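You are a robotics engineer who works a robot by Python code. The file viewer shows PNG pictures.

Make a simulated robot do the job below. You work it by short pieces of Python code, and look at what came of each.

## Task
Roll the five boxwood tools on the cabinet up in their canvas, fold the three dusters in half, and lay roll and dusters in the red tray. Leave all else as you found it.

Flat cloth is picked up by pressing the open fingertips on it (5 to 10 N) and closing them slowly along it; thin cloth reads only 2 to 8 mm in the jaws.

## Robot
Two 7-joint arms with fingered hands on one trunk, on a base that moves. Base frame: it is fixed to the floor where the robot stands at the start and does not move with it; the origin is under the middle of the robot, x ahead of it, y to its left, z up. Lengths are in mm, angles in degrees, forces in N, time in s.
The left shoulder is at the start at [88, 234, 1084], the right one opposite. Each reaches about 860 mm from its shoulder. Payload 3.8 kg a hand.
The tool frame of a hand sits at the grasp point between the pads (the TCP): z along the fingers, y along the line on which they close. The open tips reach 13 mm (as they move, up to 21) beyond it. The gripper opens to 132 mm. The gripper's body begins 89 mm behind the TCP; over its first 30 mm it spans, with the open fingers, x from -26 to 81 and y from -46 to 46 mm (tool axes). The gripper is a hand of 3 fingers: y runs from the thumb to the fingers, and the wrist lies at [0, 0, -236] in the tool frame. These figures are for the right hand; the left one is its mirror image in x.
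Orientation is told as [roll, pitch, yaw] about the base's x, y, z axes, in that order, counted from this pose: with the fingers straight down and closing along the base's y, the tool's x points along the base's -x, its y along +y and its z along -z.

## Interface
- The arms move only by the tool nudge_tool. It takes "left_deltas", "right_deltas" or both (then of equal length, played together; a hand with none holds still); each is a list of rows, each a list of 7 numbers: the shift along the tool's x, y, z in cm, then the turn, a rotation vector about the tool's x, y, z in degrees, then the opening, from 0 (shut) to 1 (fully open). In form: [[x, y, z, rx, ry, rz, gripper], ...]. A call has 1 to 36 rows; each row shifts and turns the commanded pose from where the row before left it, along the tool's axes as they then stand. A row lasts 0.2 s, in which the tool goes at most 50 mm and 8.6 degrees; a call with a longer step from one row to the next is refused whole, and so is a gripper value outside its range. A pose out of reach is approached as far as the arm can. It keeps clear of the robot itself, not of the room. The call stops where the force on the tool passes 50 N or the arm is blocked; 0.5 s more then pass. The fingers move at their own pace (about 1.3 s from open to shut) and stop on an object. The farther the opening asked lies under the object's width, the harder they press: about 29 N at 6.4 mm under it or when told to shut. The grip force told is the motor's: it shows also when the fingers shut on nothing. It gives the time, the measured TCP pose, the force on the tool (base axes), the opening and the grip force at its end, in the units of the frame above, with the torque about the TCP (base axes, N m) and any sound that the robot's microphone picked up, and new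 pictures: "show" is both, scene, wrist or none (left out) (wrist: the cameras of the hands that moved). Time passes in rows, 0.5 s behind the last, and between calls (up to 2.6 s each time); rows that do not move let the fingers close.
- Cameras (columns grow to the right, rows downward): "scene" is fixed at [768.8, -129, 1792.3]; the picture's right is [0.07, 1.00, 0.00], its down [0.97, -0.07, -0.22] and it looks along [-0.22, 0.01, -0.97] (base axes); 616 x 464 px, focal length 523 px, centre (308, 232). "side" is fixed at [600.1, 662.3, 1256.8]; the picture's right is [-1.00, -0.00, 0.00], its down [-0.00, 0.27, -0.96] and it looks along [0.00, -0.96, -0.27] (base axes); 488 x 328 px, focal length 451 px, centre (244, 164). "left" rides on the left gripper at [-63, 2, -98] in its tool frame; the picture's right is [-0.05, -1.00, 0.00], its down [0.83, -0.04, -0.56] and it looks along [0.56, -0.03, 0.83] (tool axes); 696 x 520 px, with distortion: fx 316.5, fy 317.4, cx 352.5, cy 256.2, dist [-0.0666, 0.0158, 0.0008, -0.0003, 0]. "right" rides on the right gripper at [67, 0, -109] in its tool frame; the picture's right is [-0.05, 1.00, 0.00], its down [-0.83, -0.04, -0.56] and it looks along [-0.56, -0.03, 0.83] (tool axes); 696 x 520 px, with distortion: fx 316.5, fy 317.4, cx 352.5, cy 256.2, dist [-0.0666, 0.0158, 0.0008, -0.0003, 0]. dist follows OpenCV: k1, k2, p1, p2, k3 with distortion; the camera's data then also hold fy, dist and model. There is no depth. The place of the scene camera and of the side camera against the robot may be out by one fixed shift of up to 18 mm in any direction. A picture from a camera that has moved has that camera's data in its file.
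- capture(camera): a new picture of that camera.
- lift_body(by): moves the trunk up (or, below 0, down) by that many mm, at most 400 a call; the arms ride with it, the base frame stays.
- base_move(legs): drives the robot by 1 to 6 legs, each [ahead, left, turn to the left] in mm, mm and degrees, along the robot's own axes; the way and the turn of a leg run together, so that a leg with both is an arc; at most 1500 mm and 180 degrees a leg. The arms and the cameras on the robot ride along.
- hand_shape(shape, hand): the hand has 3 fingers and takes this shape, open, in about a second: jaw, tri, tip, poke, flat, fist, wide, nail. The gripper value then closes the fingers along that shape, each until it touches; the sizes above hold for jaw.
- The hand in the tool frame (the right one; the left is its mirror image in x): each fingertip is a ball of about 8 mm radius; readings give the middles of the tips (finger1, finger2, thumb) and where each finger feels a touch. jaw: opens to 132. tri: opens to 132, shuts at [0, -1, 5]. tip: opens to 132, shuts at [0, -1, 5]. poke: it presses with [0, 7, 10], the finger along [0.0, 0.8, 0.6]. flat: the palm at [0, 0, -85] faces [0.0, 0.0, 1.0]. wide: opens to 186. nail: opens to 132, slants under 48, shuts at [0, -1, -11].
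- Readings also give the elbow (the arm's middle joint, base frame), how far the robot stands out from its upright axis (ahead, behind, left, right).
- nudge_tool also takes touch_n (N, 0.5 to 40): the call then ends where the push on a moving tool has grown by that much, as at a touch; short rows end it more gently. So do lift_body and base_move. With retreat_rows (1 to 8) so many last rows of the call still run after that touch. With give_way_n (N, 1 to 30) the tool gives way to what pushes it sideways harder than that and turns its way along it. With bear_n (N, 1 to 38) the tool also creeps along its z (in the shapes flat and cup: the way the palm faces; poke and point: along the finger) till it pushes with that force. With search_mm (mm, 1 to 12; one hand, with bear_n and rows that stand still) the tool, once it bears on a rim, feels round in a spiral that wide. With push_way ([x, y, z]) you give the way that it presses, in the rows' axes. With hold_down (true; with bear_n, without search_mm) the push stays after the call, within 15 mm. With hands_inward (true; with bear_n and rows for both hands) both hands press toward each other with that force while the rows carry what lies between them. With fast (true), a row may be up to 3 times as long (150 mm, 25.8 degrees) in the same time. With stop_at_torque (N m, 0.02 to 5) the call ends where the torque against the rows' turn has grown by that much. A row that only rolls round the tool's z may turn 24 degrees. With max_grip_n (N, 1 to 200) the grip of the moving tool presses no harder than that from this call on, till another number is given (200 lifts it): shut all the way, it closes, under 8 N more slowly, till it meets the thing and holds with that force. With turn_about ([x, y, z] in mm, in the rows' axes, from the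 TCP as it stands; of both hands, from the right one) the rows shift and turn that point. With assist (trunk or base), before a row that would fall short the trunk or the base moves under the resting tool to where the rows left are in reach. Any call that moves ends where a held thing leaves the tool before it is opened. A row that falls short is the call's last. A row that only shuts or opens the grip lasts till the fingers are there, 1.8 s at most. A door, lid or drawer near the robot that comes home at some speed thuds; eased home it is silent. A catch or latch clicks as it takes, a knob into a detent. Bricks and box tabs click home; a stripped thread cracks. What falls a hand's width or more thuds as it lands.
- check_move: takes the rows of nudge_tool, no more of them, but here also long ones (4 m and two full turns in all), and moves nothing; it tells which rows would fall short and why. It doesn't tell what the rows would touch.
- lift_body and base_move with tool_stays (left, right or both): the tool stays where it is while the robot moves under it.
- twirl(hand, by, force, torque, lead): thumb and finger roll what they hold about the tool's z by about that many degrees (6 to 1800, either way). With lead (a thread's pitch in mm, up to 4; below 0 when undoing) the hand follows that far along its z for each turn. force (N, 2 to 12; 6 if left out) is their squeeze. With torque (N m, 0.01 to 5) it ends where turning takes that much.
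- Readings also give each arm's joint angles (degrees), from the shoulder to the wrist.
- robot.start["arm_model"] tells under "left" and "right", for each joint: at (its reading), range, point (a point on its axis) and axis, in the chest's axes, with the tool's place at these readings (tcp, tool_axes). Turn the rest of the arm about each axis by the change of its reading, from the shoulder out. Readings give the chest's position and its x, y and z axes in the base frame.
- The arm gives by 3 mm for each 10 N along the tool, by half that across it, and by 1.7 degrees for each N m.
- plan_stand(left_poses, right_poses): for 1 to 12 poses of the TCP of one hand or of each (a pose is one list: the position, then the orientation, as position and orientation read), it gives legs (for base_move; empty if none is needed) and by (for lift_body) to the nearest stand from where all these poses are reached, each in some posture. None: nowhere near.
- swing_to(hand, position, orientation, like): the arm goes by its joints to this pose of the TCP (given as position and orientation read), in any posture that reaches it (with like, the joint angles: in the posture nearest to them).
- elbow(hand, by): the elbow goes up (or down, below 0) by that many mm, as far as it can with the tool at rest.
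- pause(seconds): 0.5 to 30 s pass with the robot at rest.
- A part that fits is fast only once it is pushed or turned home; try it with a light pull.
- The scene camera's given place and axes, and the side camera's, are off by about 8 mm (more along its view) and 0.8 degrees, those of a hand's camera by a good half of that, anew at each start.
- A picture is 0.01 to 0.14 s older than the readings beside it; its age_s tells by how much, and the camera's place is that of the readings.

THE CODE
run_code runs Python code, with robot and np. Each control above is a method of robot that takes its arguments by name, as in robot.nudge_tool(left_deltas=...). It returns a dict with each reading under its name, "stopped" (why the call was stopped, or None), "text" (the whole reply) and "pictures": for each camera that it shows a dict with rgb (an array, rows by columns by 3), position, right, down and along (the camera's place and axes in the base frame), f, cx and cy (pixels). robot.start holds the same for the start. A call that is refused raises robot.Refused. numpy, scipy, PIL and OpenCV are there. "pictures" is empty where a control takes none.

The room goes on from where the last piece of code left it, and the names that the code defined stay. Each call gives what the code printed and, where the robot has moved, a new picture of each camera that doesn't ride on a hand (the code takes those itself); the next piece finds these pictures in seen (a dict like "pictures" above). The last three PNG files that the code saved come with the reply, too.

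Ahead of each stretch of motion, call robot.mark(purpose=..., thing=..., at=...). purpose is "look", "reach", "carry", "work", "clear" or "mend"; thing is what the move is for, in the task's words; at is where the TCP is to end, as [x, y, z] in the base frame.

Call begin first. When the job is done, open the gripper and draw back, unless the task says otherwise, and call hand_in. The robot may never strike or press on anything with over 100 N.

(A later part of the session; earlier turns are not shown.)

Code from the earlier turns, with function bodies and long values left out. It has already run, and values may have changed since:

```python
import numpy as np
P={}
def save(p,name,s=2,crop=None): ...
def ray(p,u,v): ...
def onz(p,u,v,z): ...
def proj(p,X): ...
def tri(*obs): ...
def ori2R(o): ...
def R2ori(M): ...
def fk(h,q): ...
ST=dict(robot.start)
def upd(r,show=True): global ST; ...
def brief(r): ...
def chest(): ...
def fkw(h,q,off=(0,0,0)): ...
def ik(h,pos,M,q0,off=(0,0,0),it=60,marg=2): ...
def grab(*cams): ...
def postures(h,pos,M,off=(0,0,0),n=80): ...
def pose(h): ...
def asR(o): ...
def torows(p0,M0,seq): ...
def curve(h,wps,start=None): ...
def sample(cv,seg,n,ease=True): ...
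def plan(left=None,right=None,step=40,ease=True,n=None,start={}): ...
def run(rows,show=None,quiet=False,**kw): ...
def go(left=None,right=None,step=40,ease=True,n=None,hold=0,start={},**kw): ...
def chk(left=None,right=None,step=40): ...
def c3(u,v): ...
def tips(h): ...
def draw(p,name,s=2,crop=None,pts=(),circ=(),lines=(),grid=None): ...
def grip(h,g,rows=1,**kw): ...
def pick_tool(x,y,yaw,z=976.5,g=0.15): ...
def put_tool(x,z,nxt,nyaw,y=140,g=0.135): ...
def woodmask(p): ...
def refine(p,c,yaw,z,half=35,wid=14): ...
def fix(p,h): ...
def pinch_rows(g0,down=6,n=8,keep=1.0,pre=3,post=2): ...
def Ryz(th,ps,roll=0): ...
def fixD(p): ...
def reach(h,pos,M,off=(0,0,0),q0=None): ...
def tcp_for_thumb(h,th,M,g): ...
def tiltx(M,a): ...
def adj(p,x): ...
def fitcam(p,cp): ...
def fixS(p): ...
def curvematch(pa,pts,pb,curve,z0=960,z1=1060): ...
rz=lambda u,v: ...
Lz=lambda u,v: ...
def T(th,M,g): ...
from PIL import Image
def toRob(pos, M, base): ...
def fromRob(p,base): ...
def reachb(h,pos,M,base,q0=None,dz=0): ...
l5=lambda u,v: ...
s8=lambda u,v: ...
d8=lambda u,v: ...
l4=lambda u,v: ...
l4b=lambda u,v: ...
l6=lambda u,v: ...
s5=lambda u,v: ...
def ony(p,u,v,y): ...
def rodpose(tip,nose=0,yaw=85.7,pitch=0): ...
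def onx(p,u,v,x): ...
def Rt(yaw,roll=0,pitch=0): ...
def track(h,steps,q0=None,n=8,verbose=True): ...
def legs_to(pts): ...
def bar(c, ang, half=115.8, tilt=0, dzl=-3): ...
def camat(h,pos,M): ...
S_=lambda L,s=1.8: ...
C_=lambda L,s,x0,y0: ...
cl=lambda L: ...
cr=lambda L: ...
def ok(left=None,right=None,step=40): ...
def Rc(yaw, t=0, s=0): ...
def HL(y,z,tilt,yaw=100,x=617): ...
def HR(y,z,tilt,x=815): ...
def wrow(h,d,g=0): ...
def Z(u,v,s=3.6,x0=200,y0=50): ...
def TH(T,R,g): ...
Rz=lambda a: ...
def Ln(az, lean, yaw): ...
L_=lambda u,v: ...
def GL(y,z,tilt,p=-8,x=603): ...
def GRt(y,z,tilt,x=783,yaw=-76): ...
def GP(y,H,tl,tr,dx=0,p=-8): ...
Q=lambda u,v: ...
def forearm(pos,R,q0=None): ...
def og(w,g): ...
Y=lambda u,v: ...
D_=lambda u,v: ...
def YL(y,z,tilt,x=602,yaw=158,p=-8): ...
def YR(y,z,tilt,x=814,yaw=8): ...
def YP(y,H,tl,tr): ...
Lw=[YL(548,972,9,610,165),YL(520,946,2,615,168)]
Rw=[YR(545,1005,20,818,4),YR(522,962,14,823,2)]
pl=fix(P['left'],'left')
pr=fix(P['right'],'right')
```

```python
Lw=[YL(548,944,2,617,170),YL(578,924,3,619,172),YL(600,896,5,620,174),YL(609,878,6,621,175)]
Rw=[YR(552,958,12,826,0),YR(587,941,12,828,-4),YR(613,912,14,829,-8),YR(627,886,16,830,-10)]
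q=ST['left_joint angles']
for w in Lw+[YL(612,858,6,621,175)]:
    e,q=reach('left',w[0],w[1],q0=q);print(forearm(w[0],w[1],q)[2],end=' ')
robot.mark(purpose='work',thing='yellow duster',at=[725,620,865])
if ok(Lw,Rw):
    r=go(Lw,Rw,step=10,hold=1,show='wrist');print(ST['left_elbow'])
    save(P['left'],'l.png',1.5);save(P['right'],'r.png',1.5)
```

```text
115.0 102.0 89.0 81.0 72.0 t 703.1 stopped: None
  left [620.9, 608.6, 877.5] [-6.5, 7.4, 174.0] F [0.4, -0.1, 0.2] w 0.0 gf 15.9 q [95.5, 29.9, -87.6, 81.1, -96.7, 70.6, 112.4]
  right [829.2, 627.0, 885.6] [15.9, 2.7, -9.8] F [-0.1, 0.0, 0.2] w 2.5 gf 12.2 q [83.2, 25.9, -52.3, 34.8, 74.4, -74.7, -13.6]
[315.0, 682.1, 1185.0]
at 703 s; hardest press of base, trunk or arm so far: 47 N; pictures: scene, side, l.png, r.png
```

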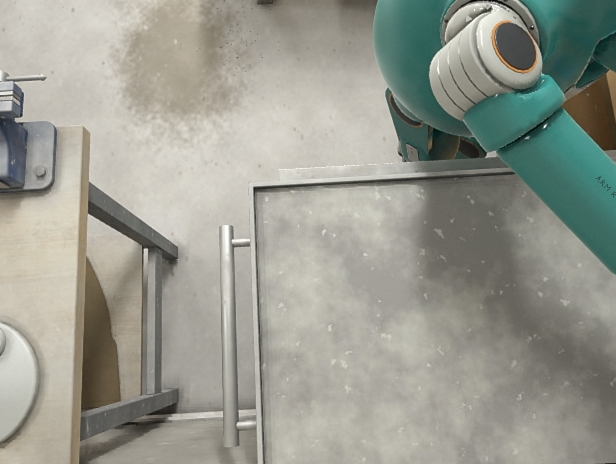

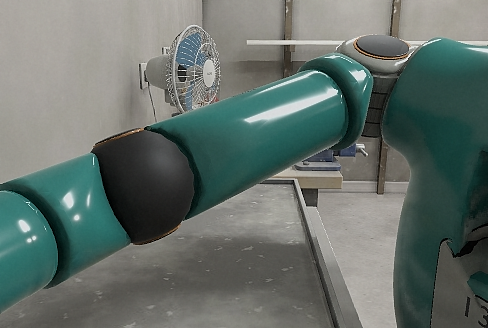

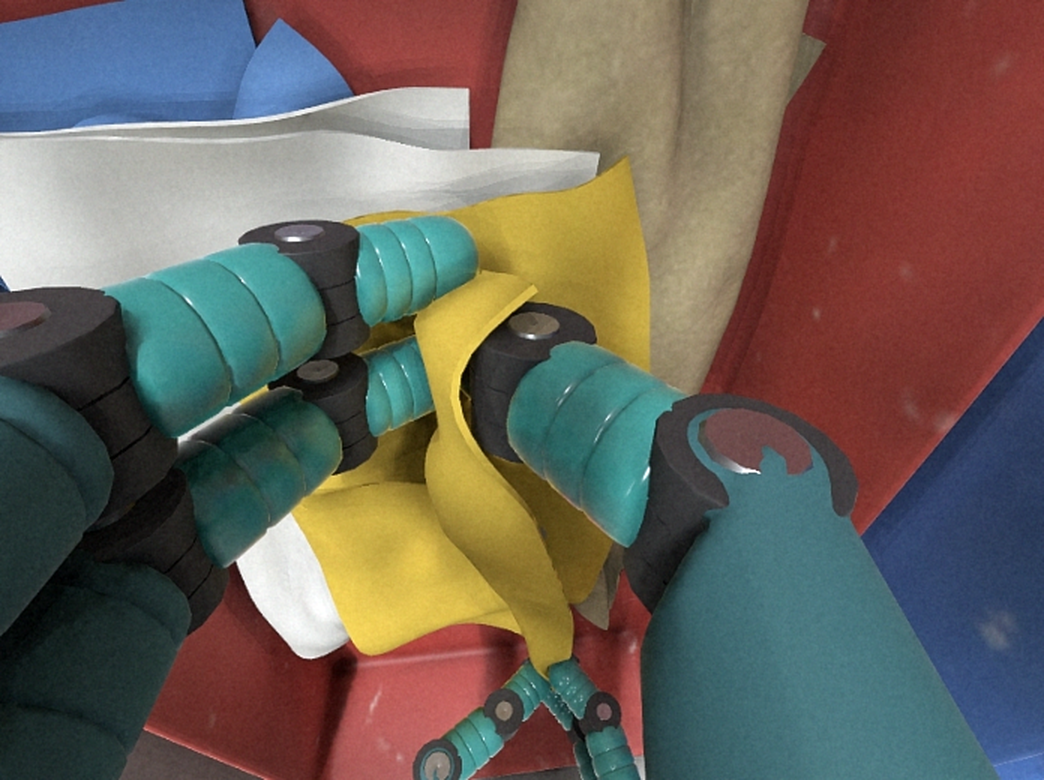

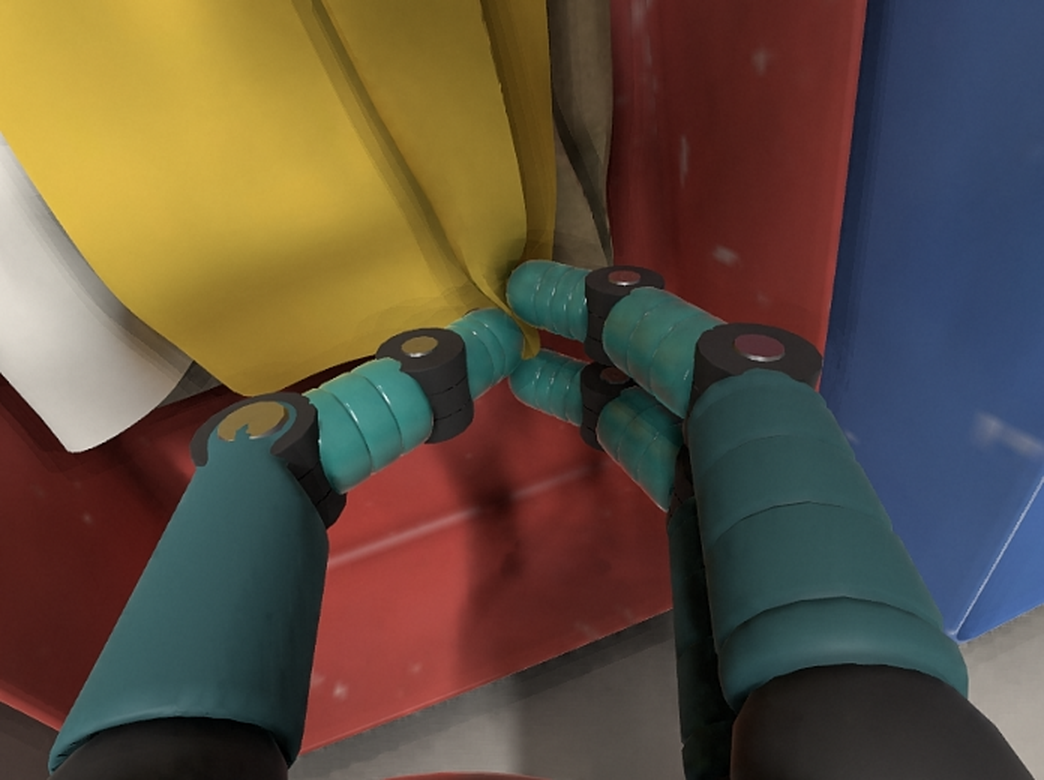

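```python
Lw=[YL(612,860,6,616,176)]
Rw=[YR(633,866,17,831,-10)]
if ok(Lw,Rw):
    r=go(Lw,Rw,n=4,hold=1,show='wrist',touch_n=4);print(ST['left_elbow'])
    save(P['left'],'l.png',1.5);save(P['right'],'r.png',1.5)
```

```text
t 704.7 stopped: None
  left [616.5, 612.2, 860.1] [-6.5, 7.9, 175.4] F [0.2, 0.1, 0.1] w 0.0 gf 15.9 q [93.8, 30.1, -88.4, 81.5, -98.5, 68.9, 114.3]
  right [831.0, 633.8, 866.4] [16.8, 3.0, -9.3] F [-0.3, 0.0, 0.4] w 2.5 gf 12.2 q [83.4, 22.4, -51.6, 27.4, 74.6, -71.4, -18.4]
[311.0, 683.9, 1176.1]
at 705 s; hardest press of base, trunk or arm so far: 47 N; pictures: scene, side, l.png, r.png
```

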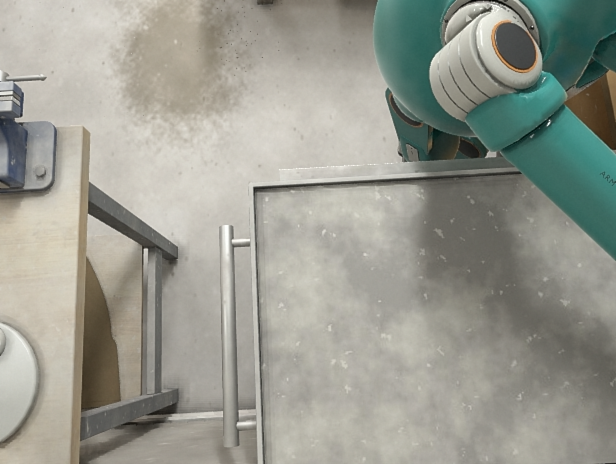

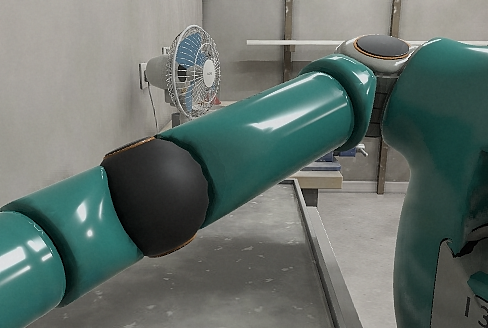

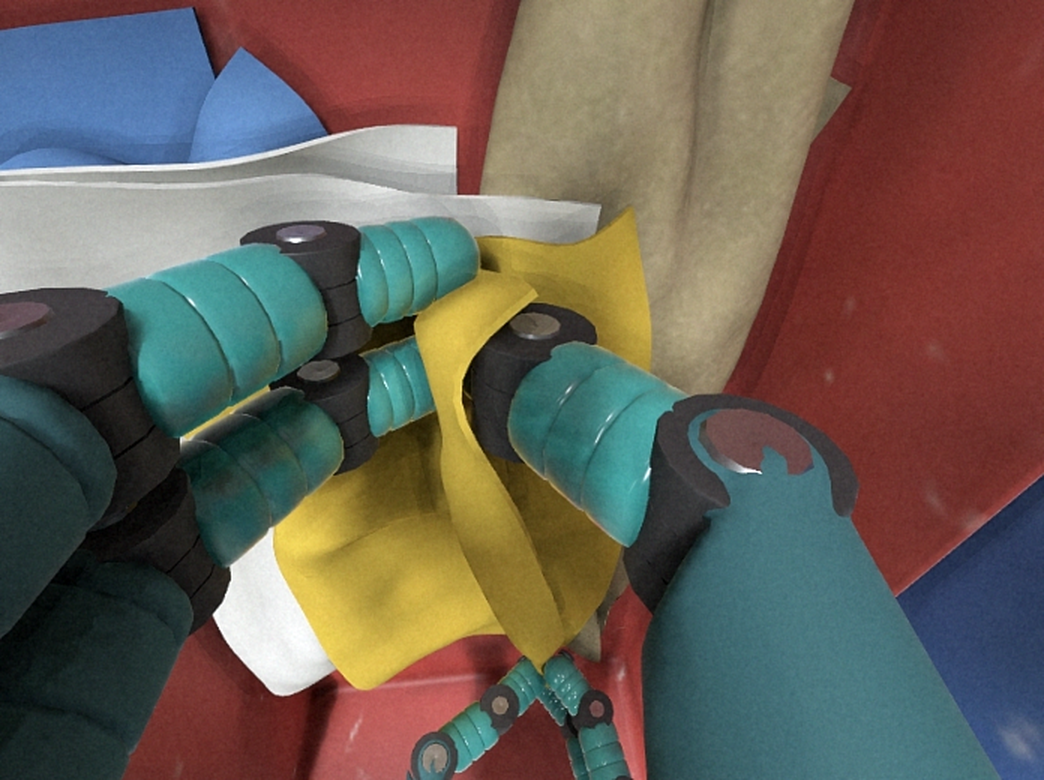

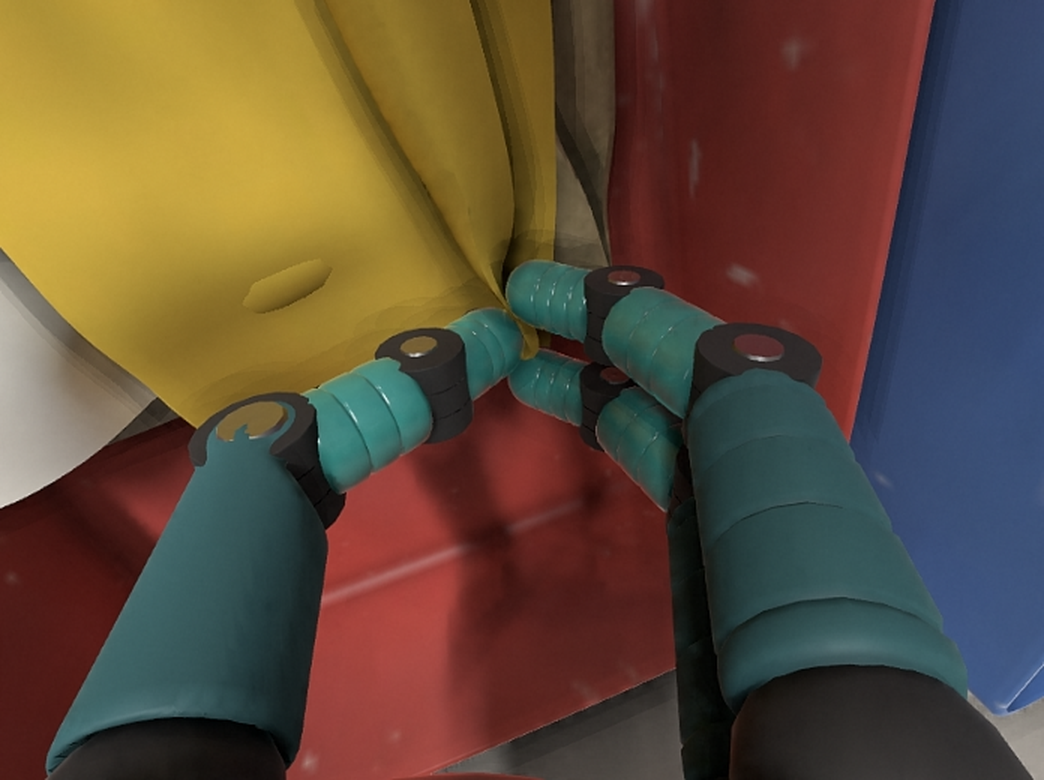

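```python
robot.mark(purpose='clear',thing='yellow duster',at=[845,622,912])
Lw=[og(YL(615,863,6,615,176),0.1),og(YL(619,871,6,612,176),0.23),og(YL(619,888,7,603,176),0.3),og(YL(610,915,7,598,176),0.34)]
Rw=[og(YR(635,868,17,832,-10),0.1),og(YR(635,875,17,836,-10),0.2),og(YR(632,890,17,843,-10),0.24),og(YR(622,915,16,846,-10),0.28)]
if ok(Lw,Rw):
    r=go(Lw,Rw,n=13,show='wrist')
    save(P['left'],'l.png',1.5); save(P['right'],'r.png',1.5)
```

```text
t 707.8 stopped: None
  left [598.2, 610.0, 915.1] [-7.5, 7.4, 175.3] F [-0.1, 0.3, 0.0] w 43.9 gf 0.0 q [98.3, 35.1, -86.2, 89.3, -95.9, 74.0, 117.1]
  right [846.8, 621.0, 914.3] [15.8, 2.9, -9.8] F [-0.1, -0.1, 0.0] w 35.2 gf 0.0 q [86.1, 26.4, -50.2, 30.6, 74.7, -77.3, -17.3]
at 708 s; hardest press of base, trunk or arm so far: 47 N; pictures: scene, side, l.png, r.png
```

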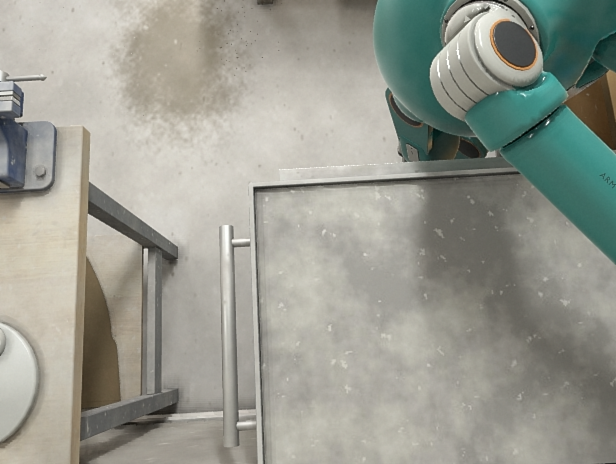

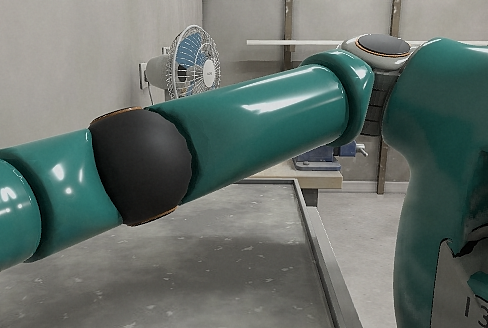

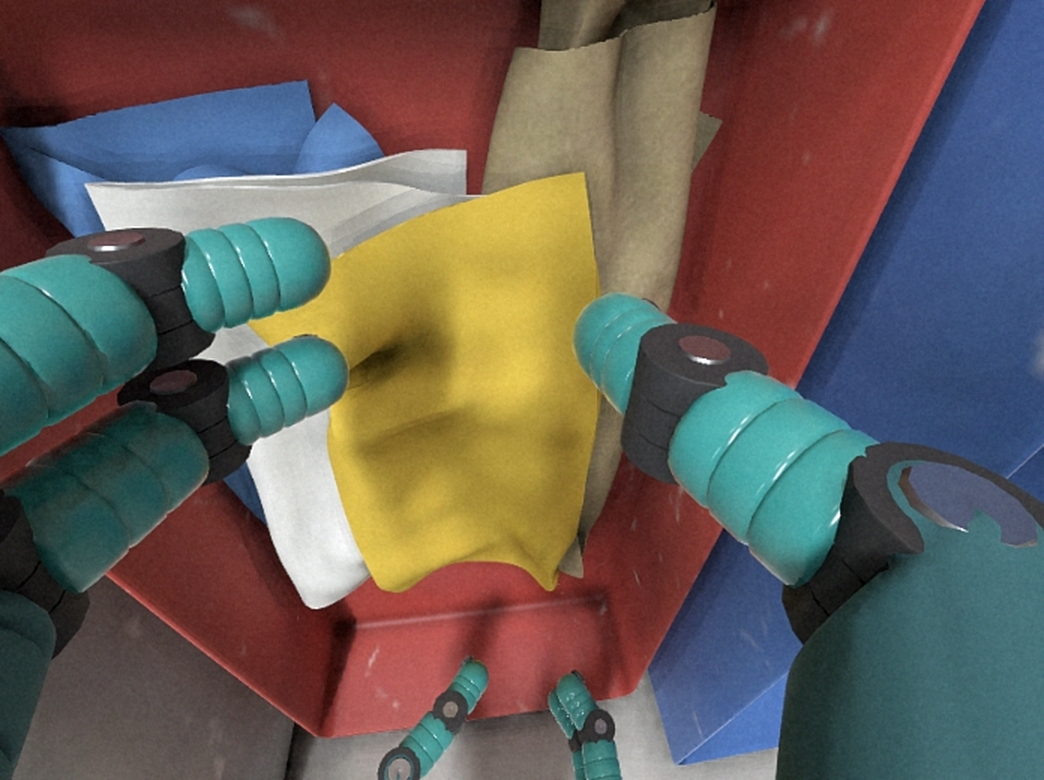

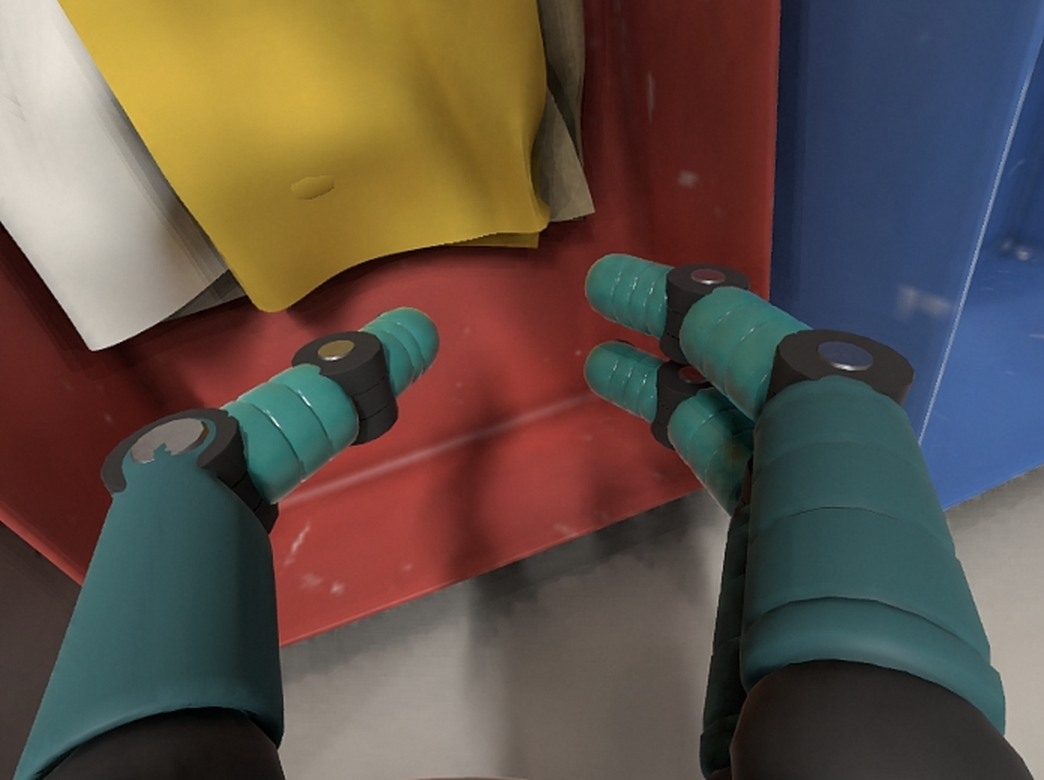

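```python
robot.mark(purpose='clear',thing='red tray',at=[800,540,1085])
Lw=[og(YL(595,980,7,600,172),0.6),og(YL(560,1075,8,610,165),1.0)]
Rw=[og(YR(600,985,14,835,-20),0.6),og(YR(545,1085,12,790,-45),1.0)]
if ok(Lw,Rw):
    r=go(Lw,Rw,step=30,hold=2,show='wrist')
    save(P['left'],'l.png',1.5); save(P['right'],'r.png',1.5)
    save(P['left'],'l2.png',3,(180,0,530,330))
```

```text
t 710.3 stopped: None
  left [609.6, 559.5, 1075.1] [-9.8, 5.6, 163.8] F [0.1, 0.1, 0.1] w 131.8 gf 0.1 q [113.9, 34.0, -78.1, 87.6, -82.9, 87.3, 107.3]
  right [789.7, 545.3, 1085.9] [8.5, 8.5, -44.5] F [-0.2, 0.1, -0.1] w 131.1 gf 0.1 q [90.6, 45.5, -46.3, 69.3, 82.2, -101.1, 41.1]
at 710 s; hardest press of base, trunk or arm so far: 47 N; pictures: scene, side, l.png, r.png, l2.png
```

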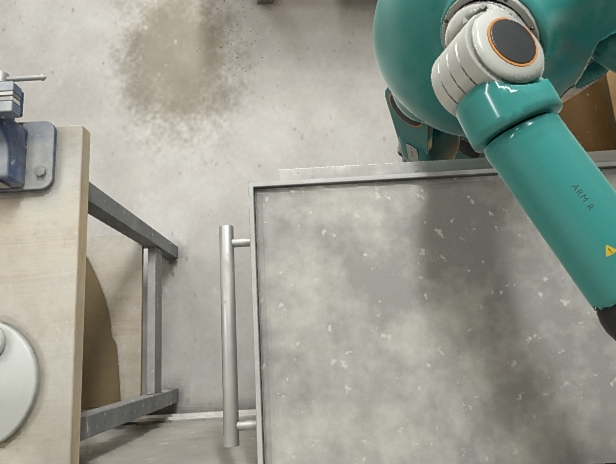

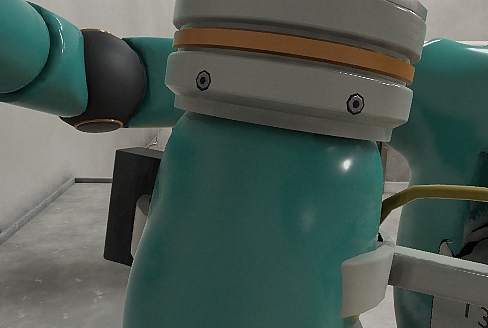

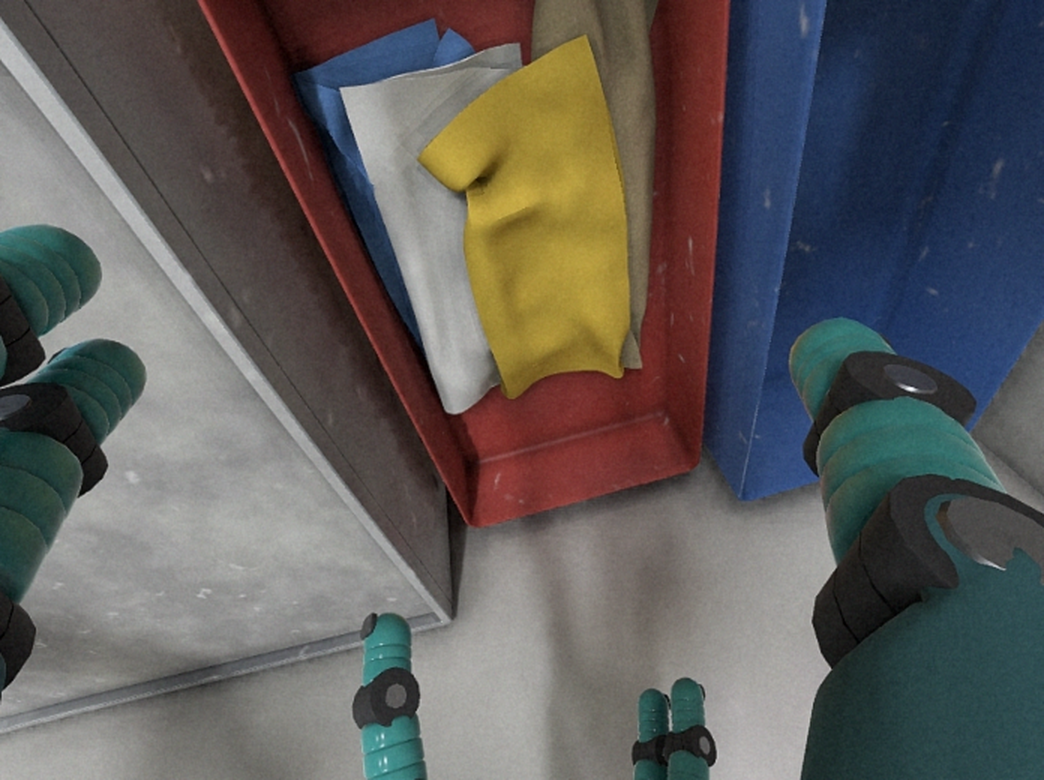

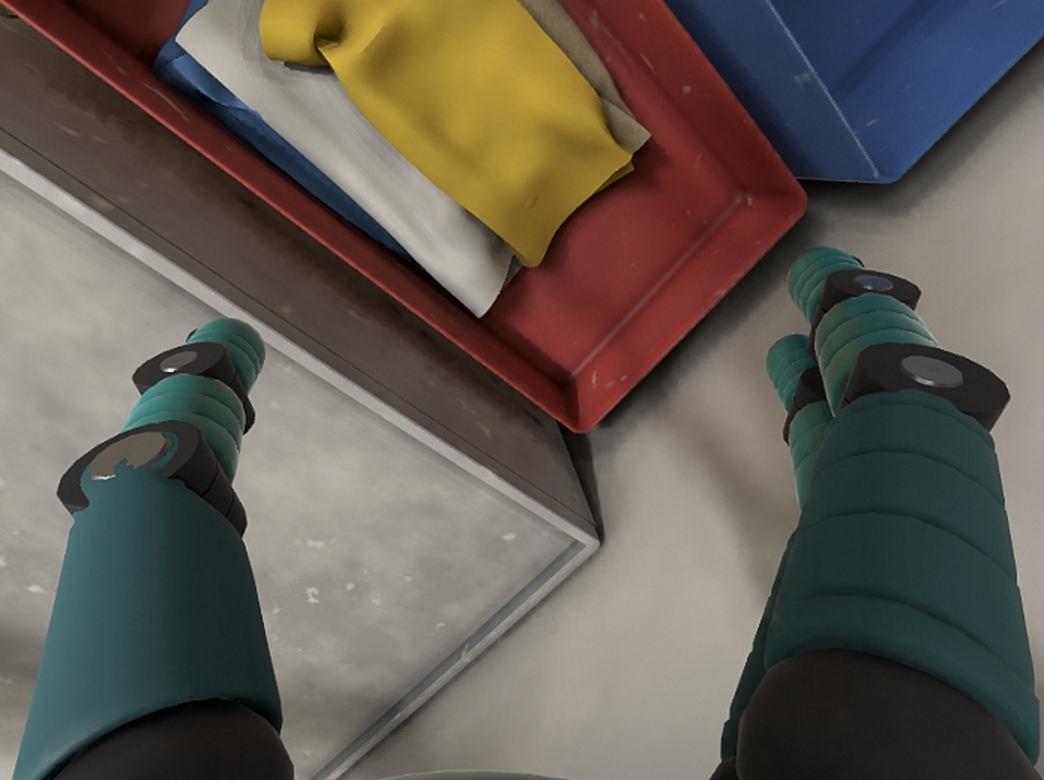

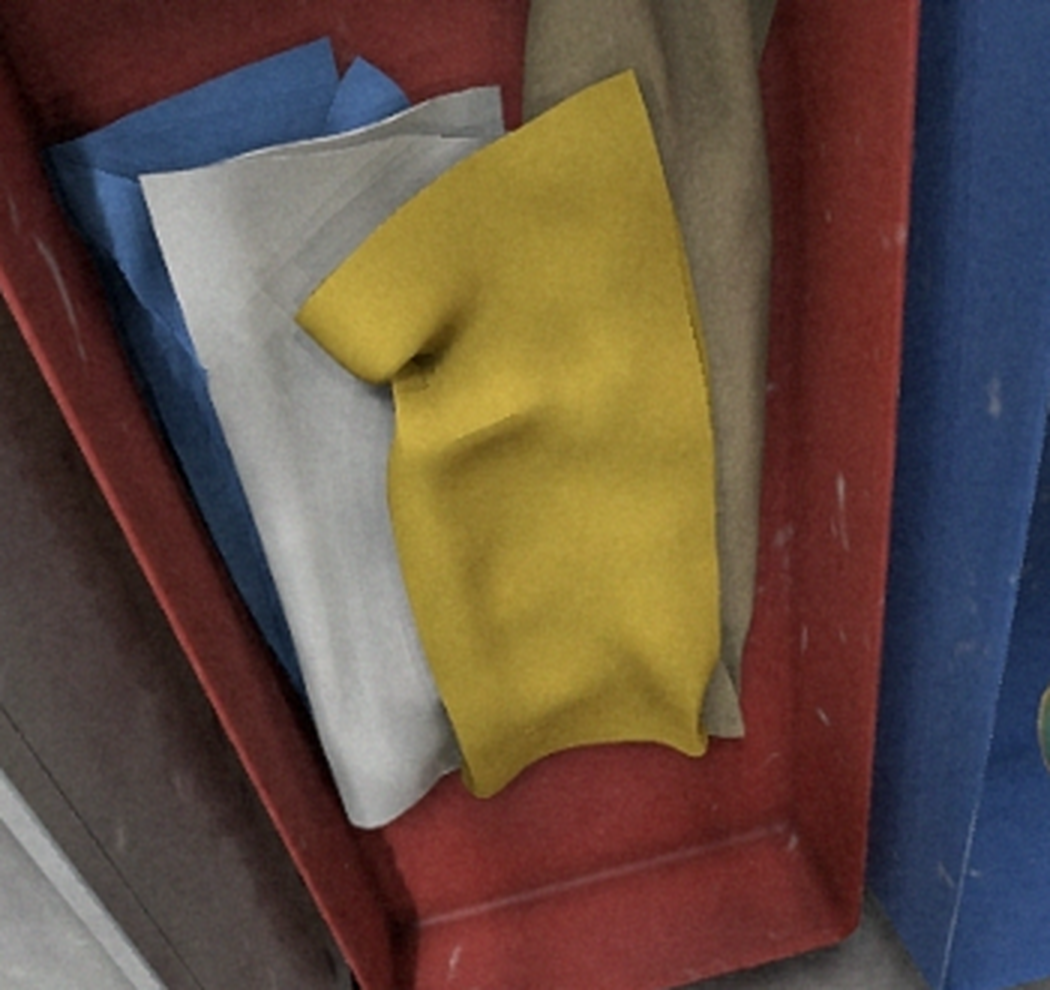

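```python
print([k for k in ST if 'sound' in k.lower() or 'hear' in k.lower() or 'micro' in k.lower()],{k:ST[k] for k in ST if 'sound' in k.lower()})
pl=fix(P['left'],'left');W_=lambda u,v:Z(u,v,3,180,0)
for nm,uv,z in [('corner L',(632,70),845),('crease L',(296,318),850),('crease mid',(388,490),855),('edge mid',(716,490),858),('crease R',(480,797),845),('corner R',(705,755),842)]: print(nm,onz(pl,*W_(*uv),z).round())
grab('scene')
a=robot.start['pictures']['scene']['rgb'];b=P['scene']['rgb']
Image.fromarray(np.hstack([a,b])).save('cmp.png')
```

```text
[] {}
corner L [591. 651. 845.]
crease L [628. 544. 850.]
crease mid [684. 554. 855.]
edge mid [713. 661. 858.]
crease R [831. 551. 845.]
corner R [846. 652. 842.]
at 710 s; hardest press of base, trunk or arm so far: 47 N; pictures: cmp.png
```

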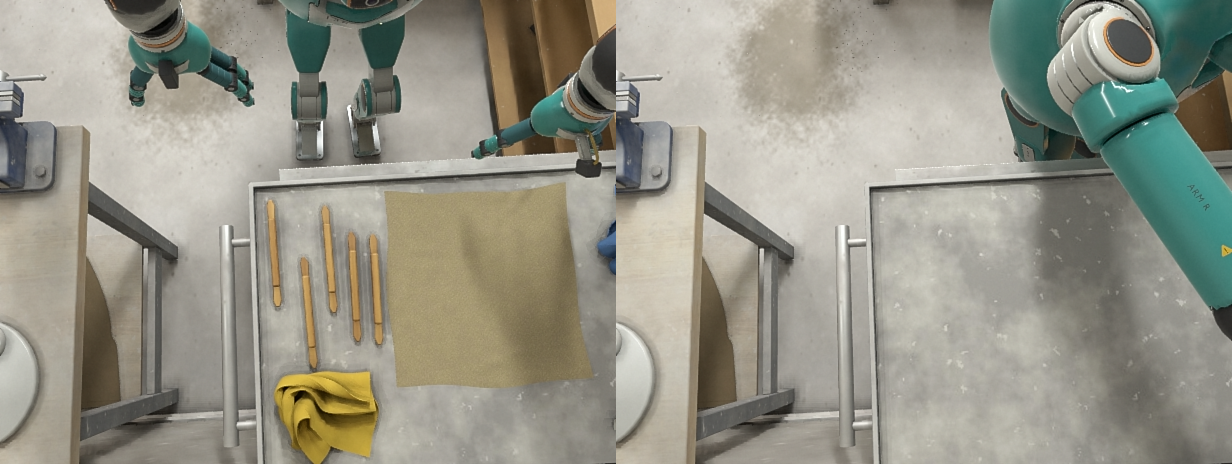

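Request:
hand_in()

```text
Handed in.
```

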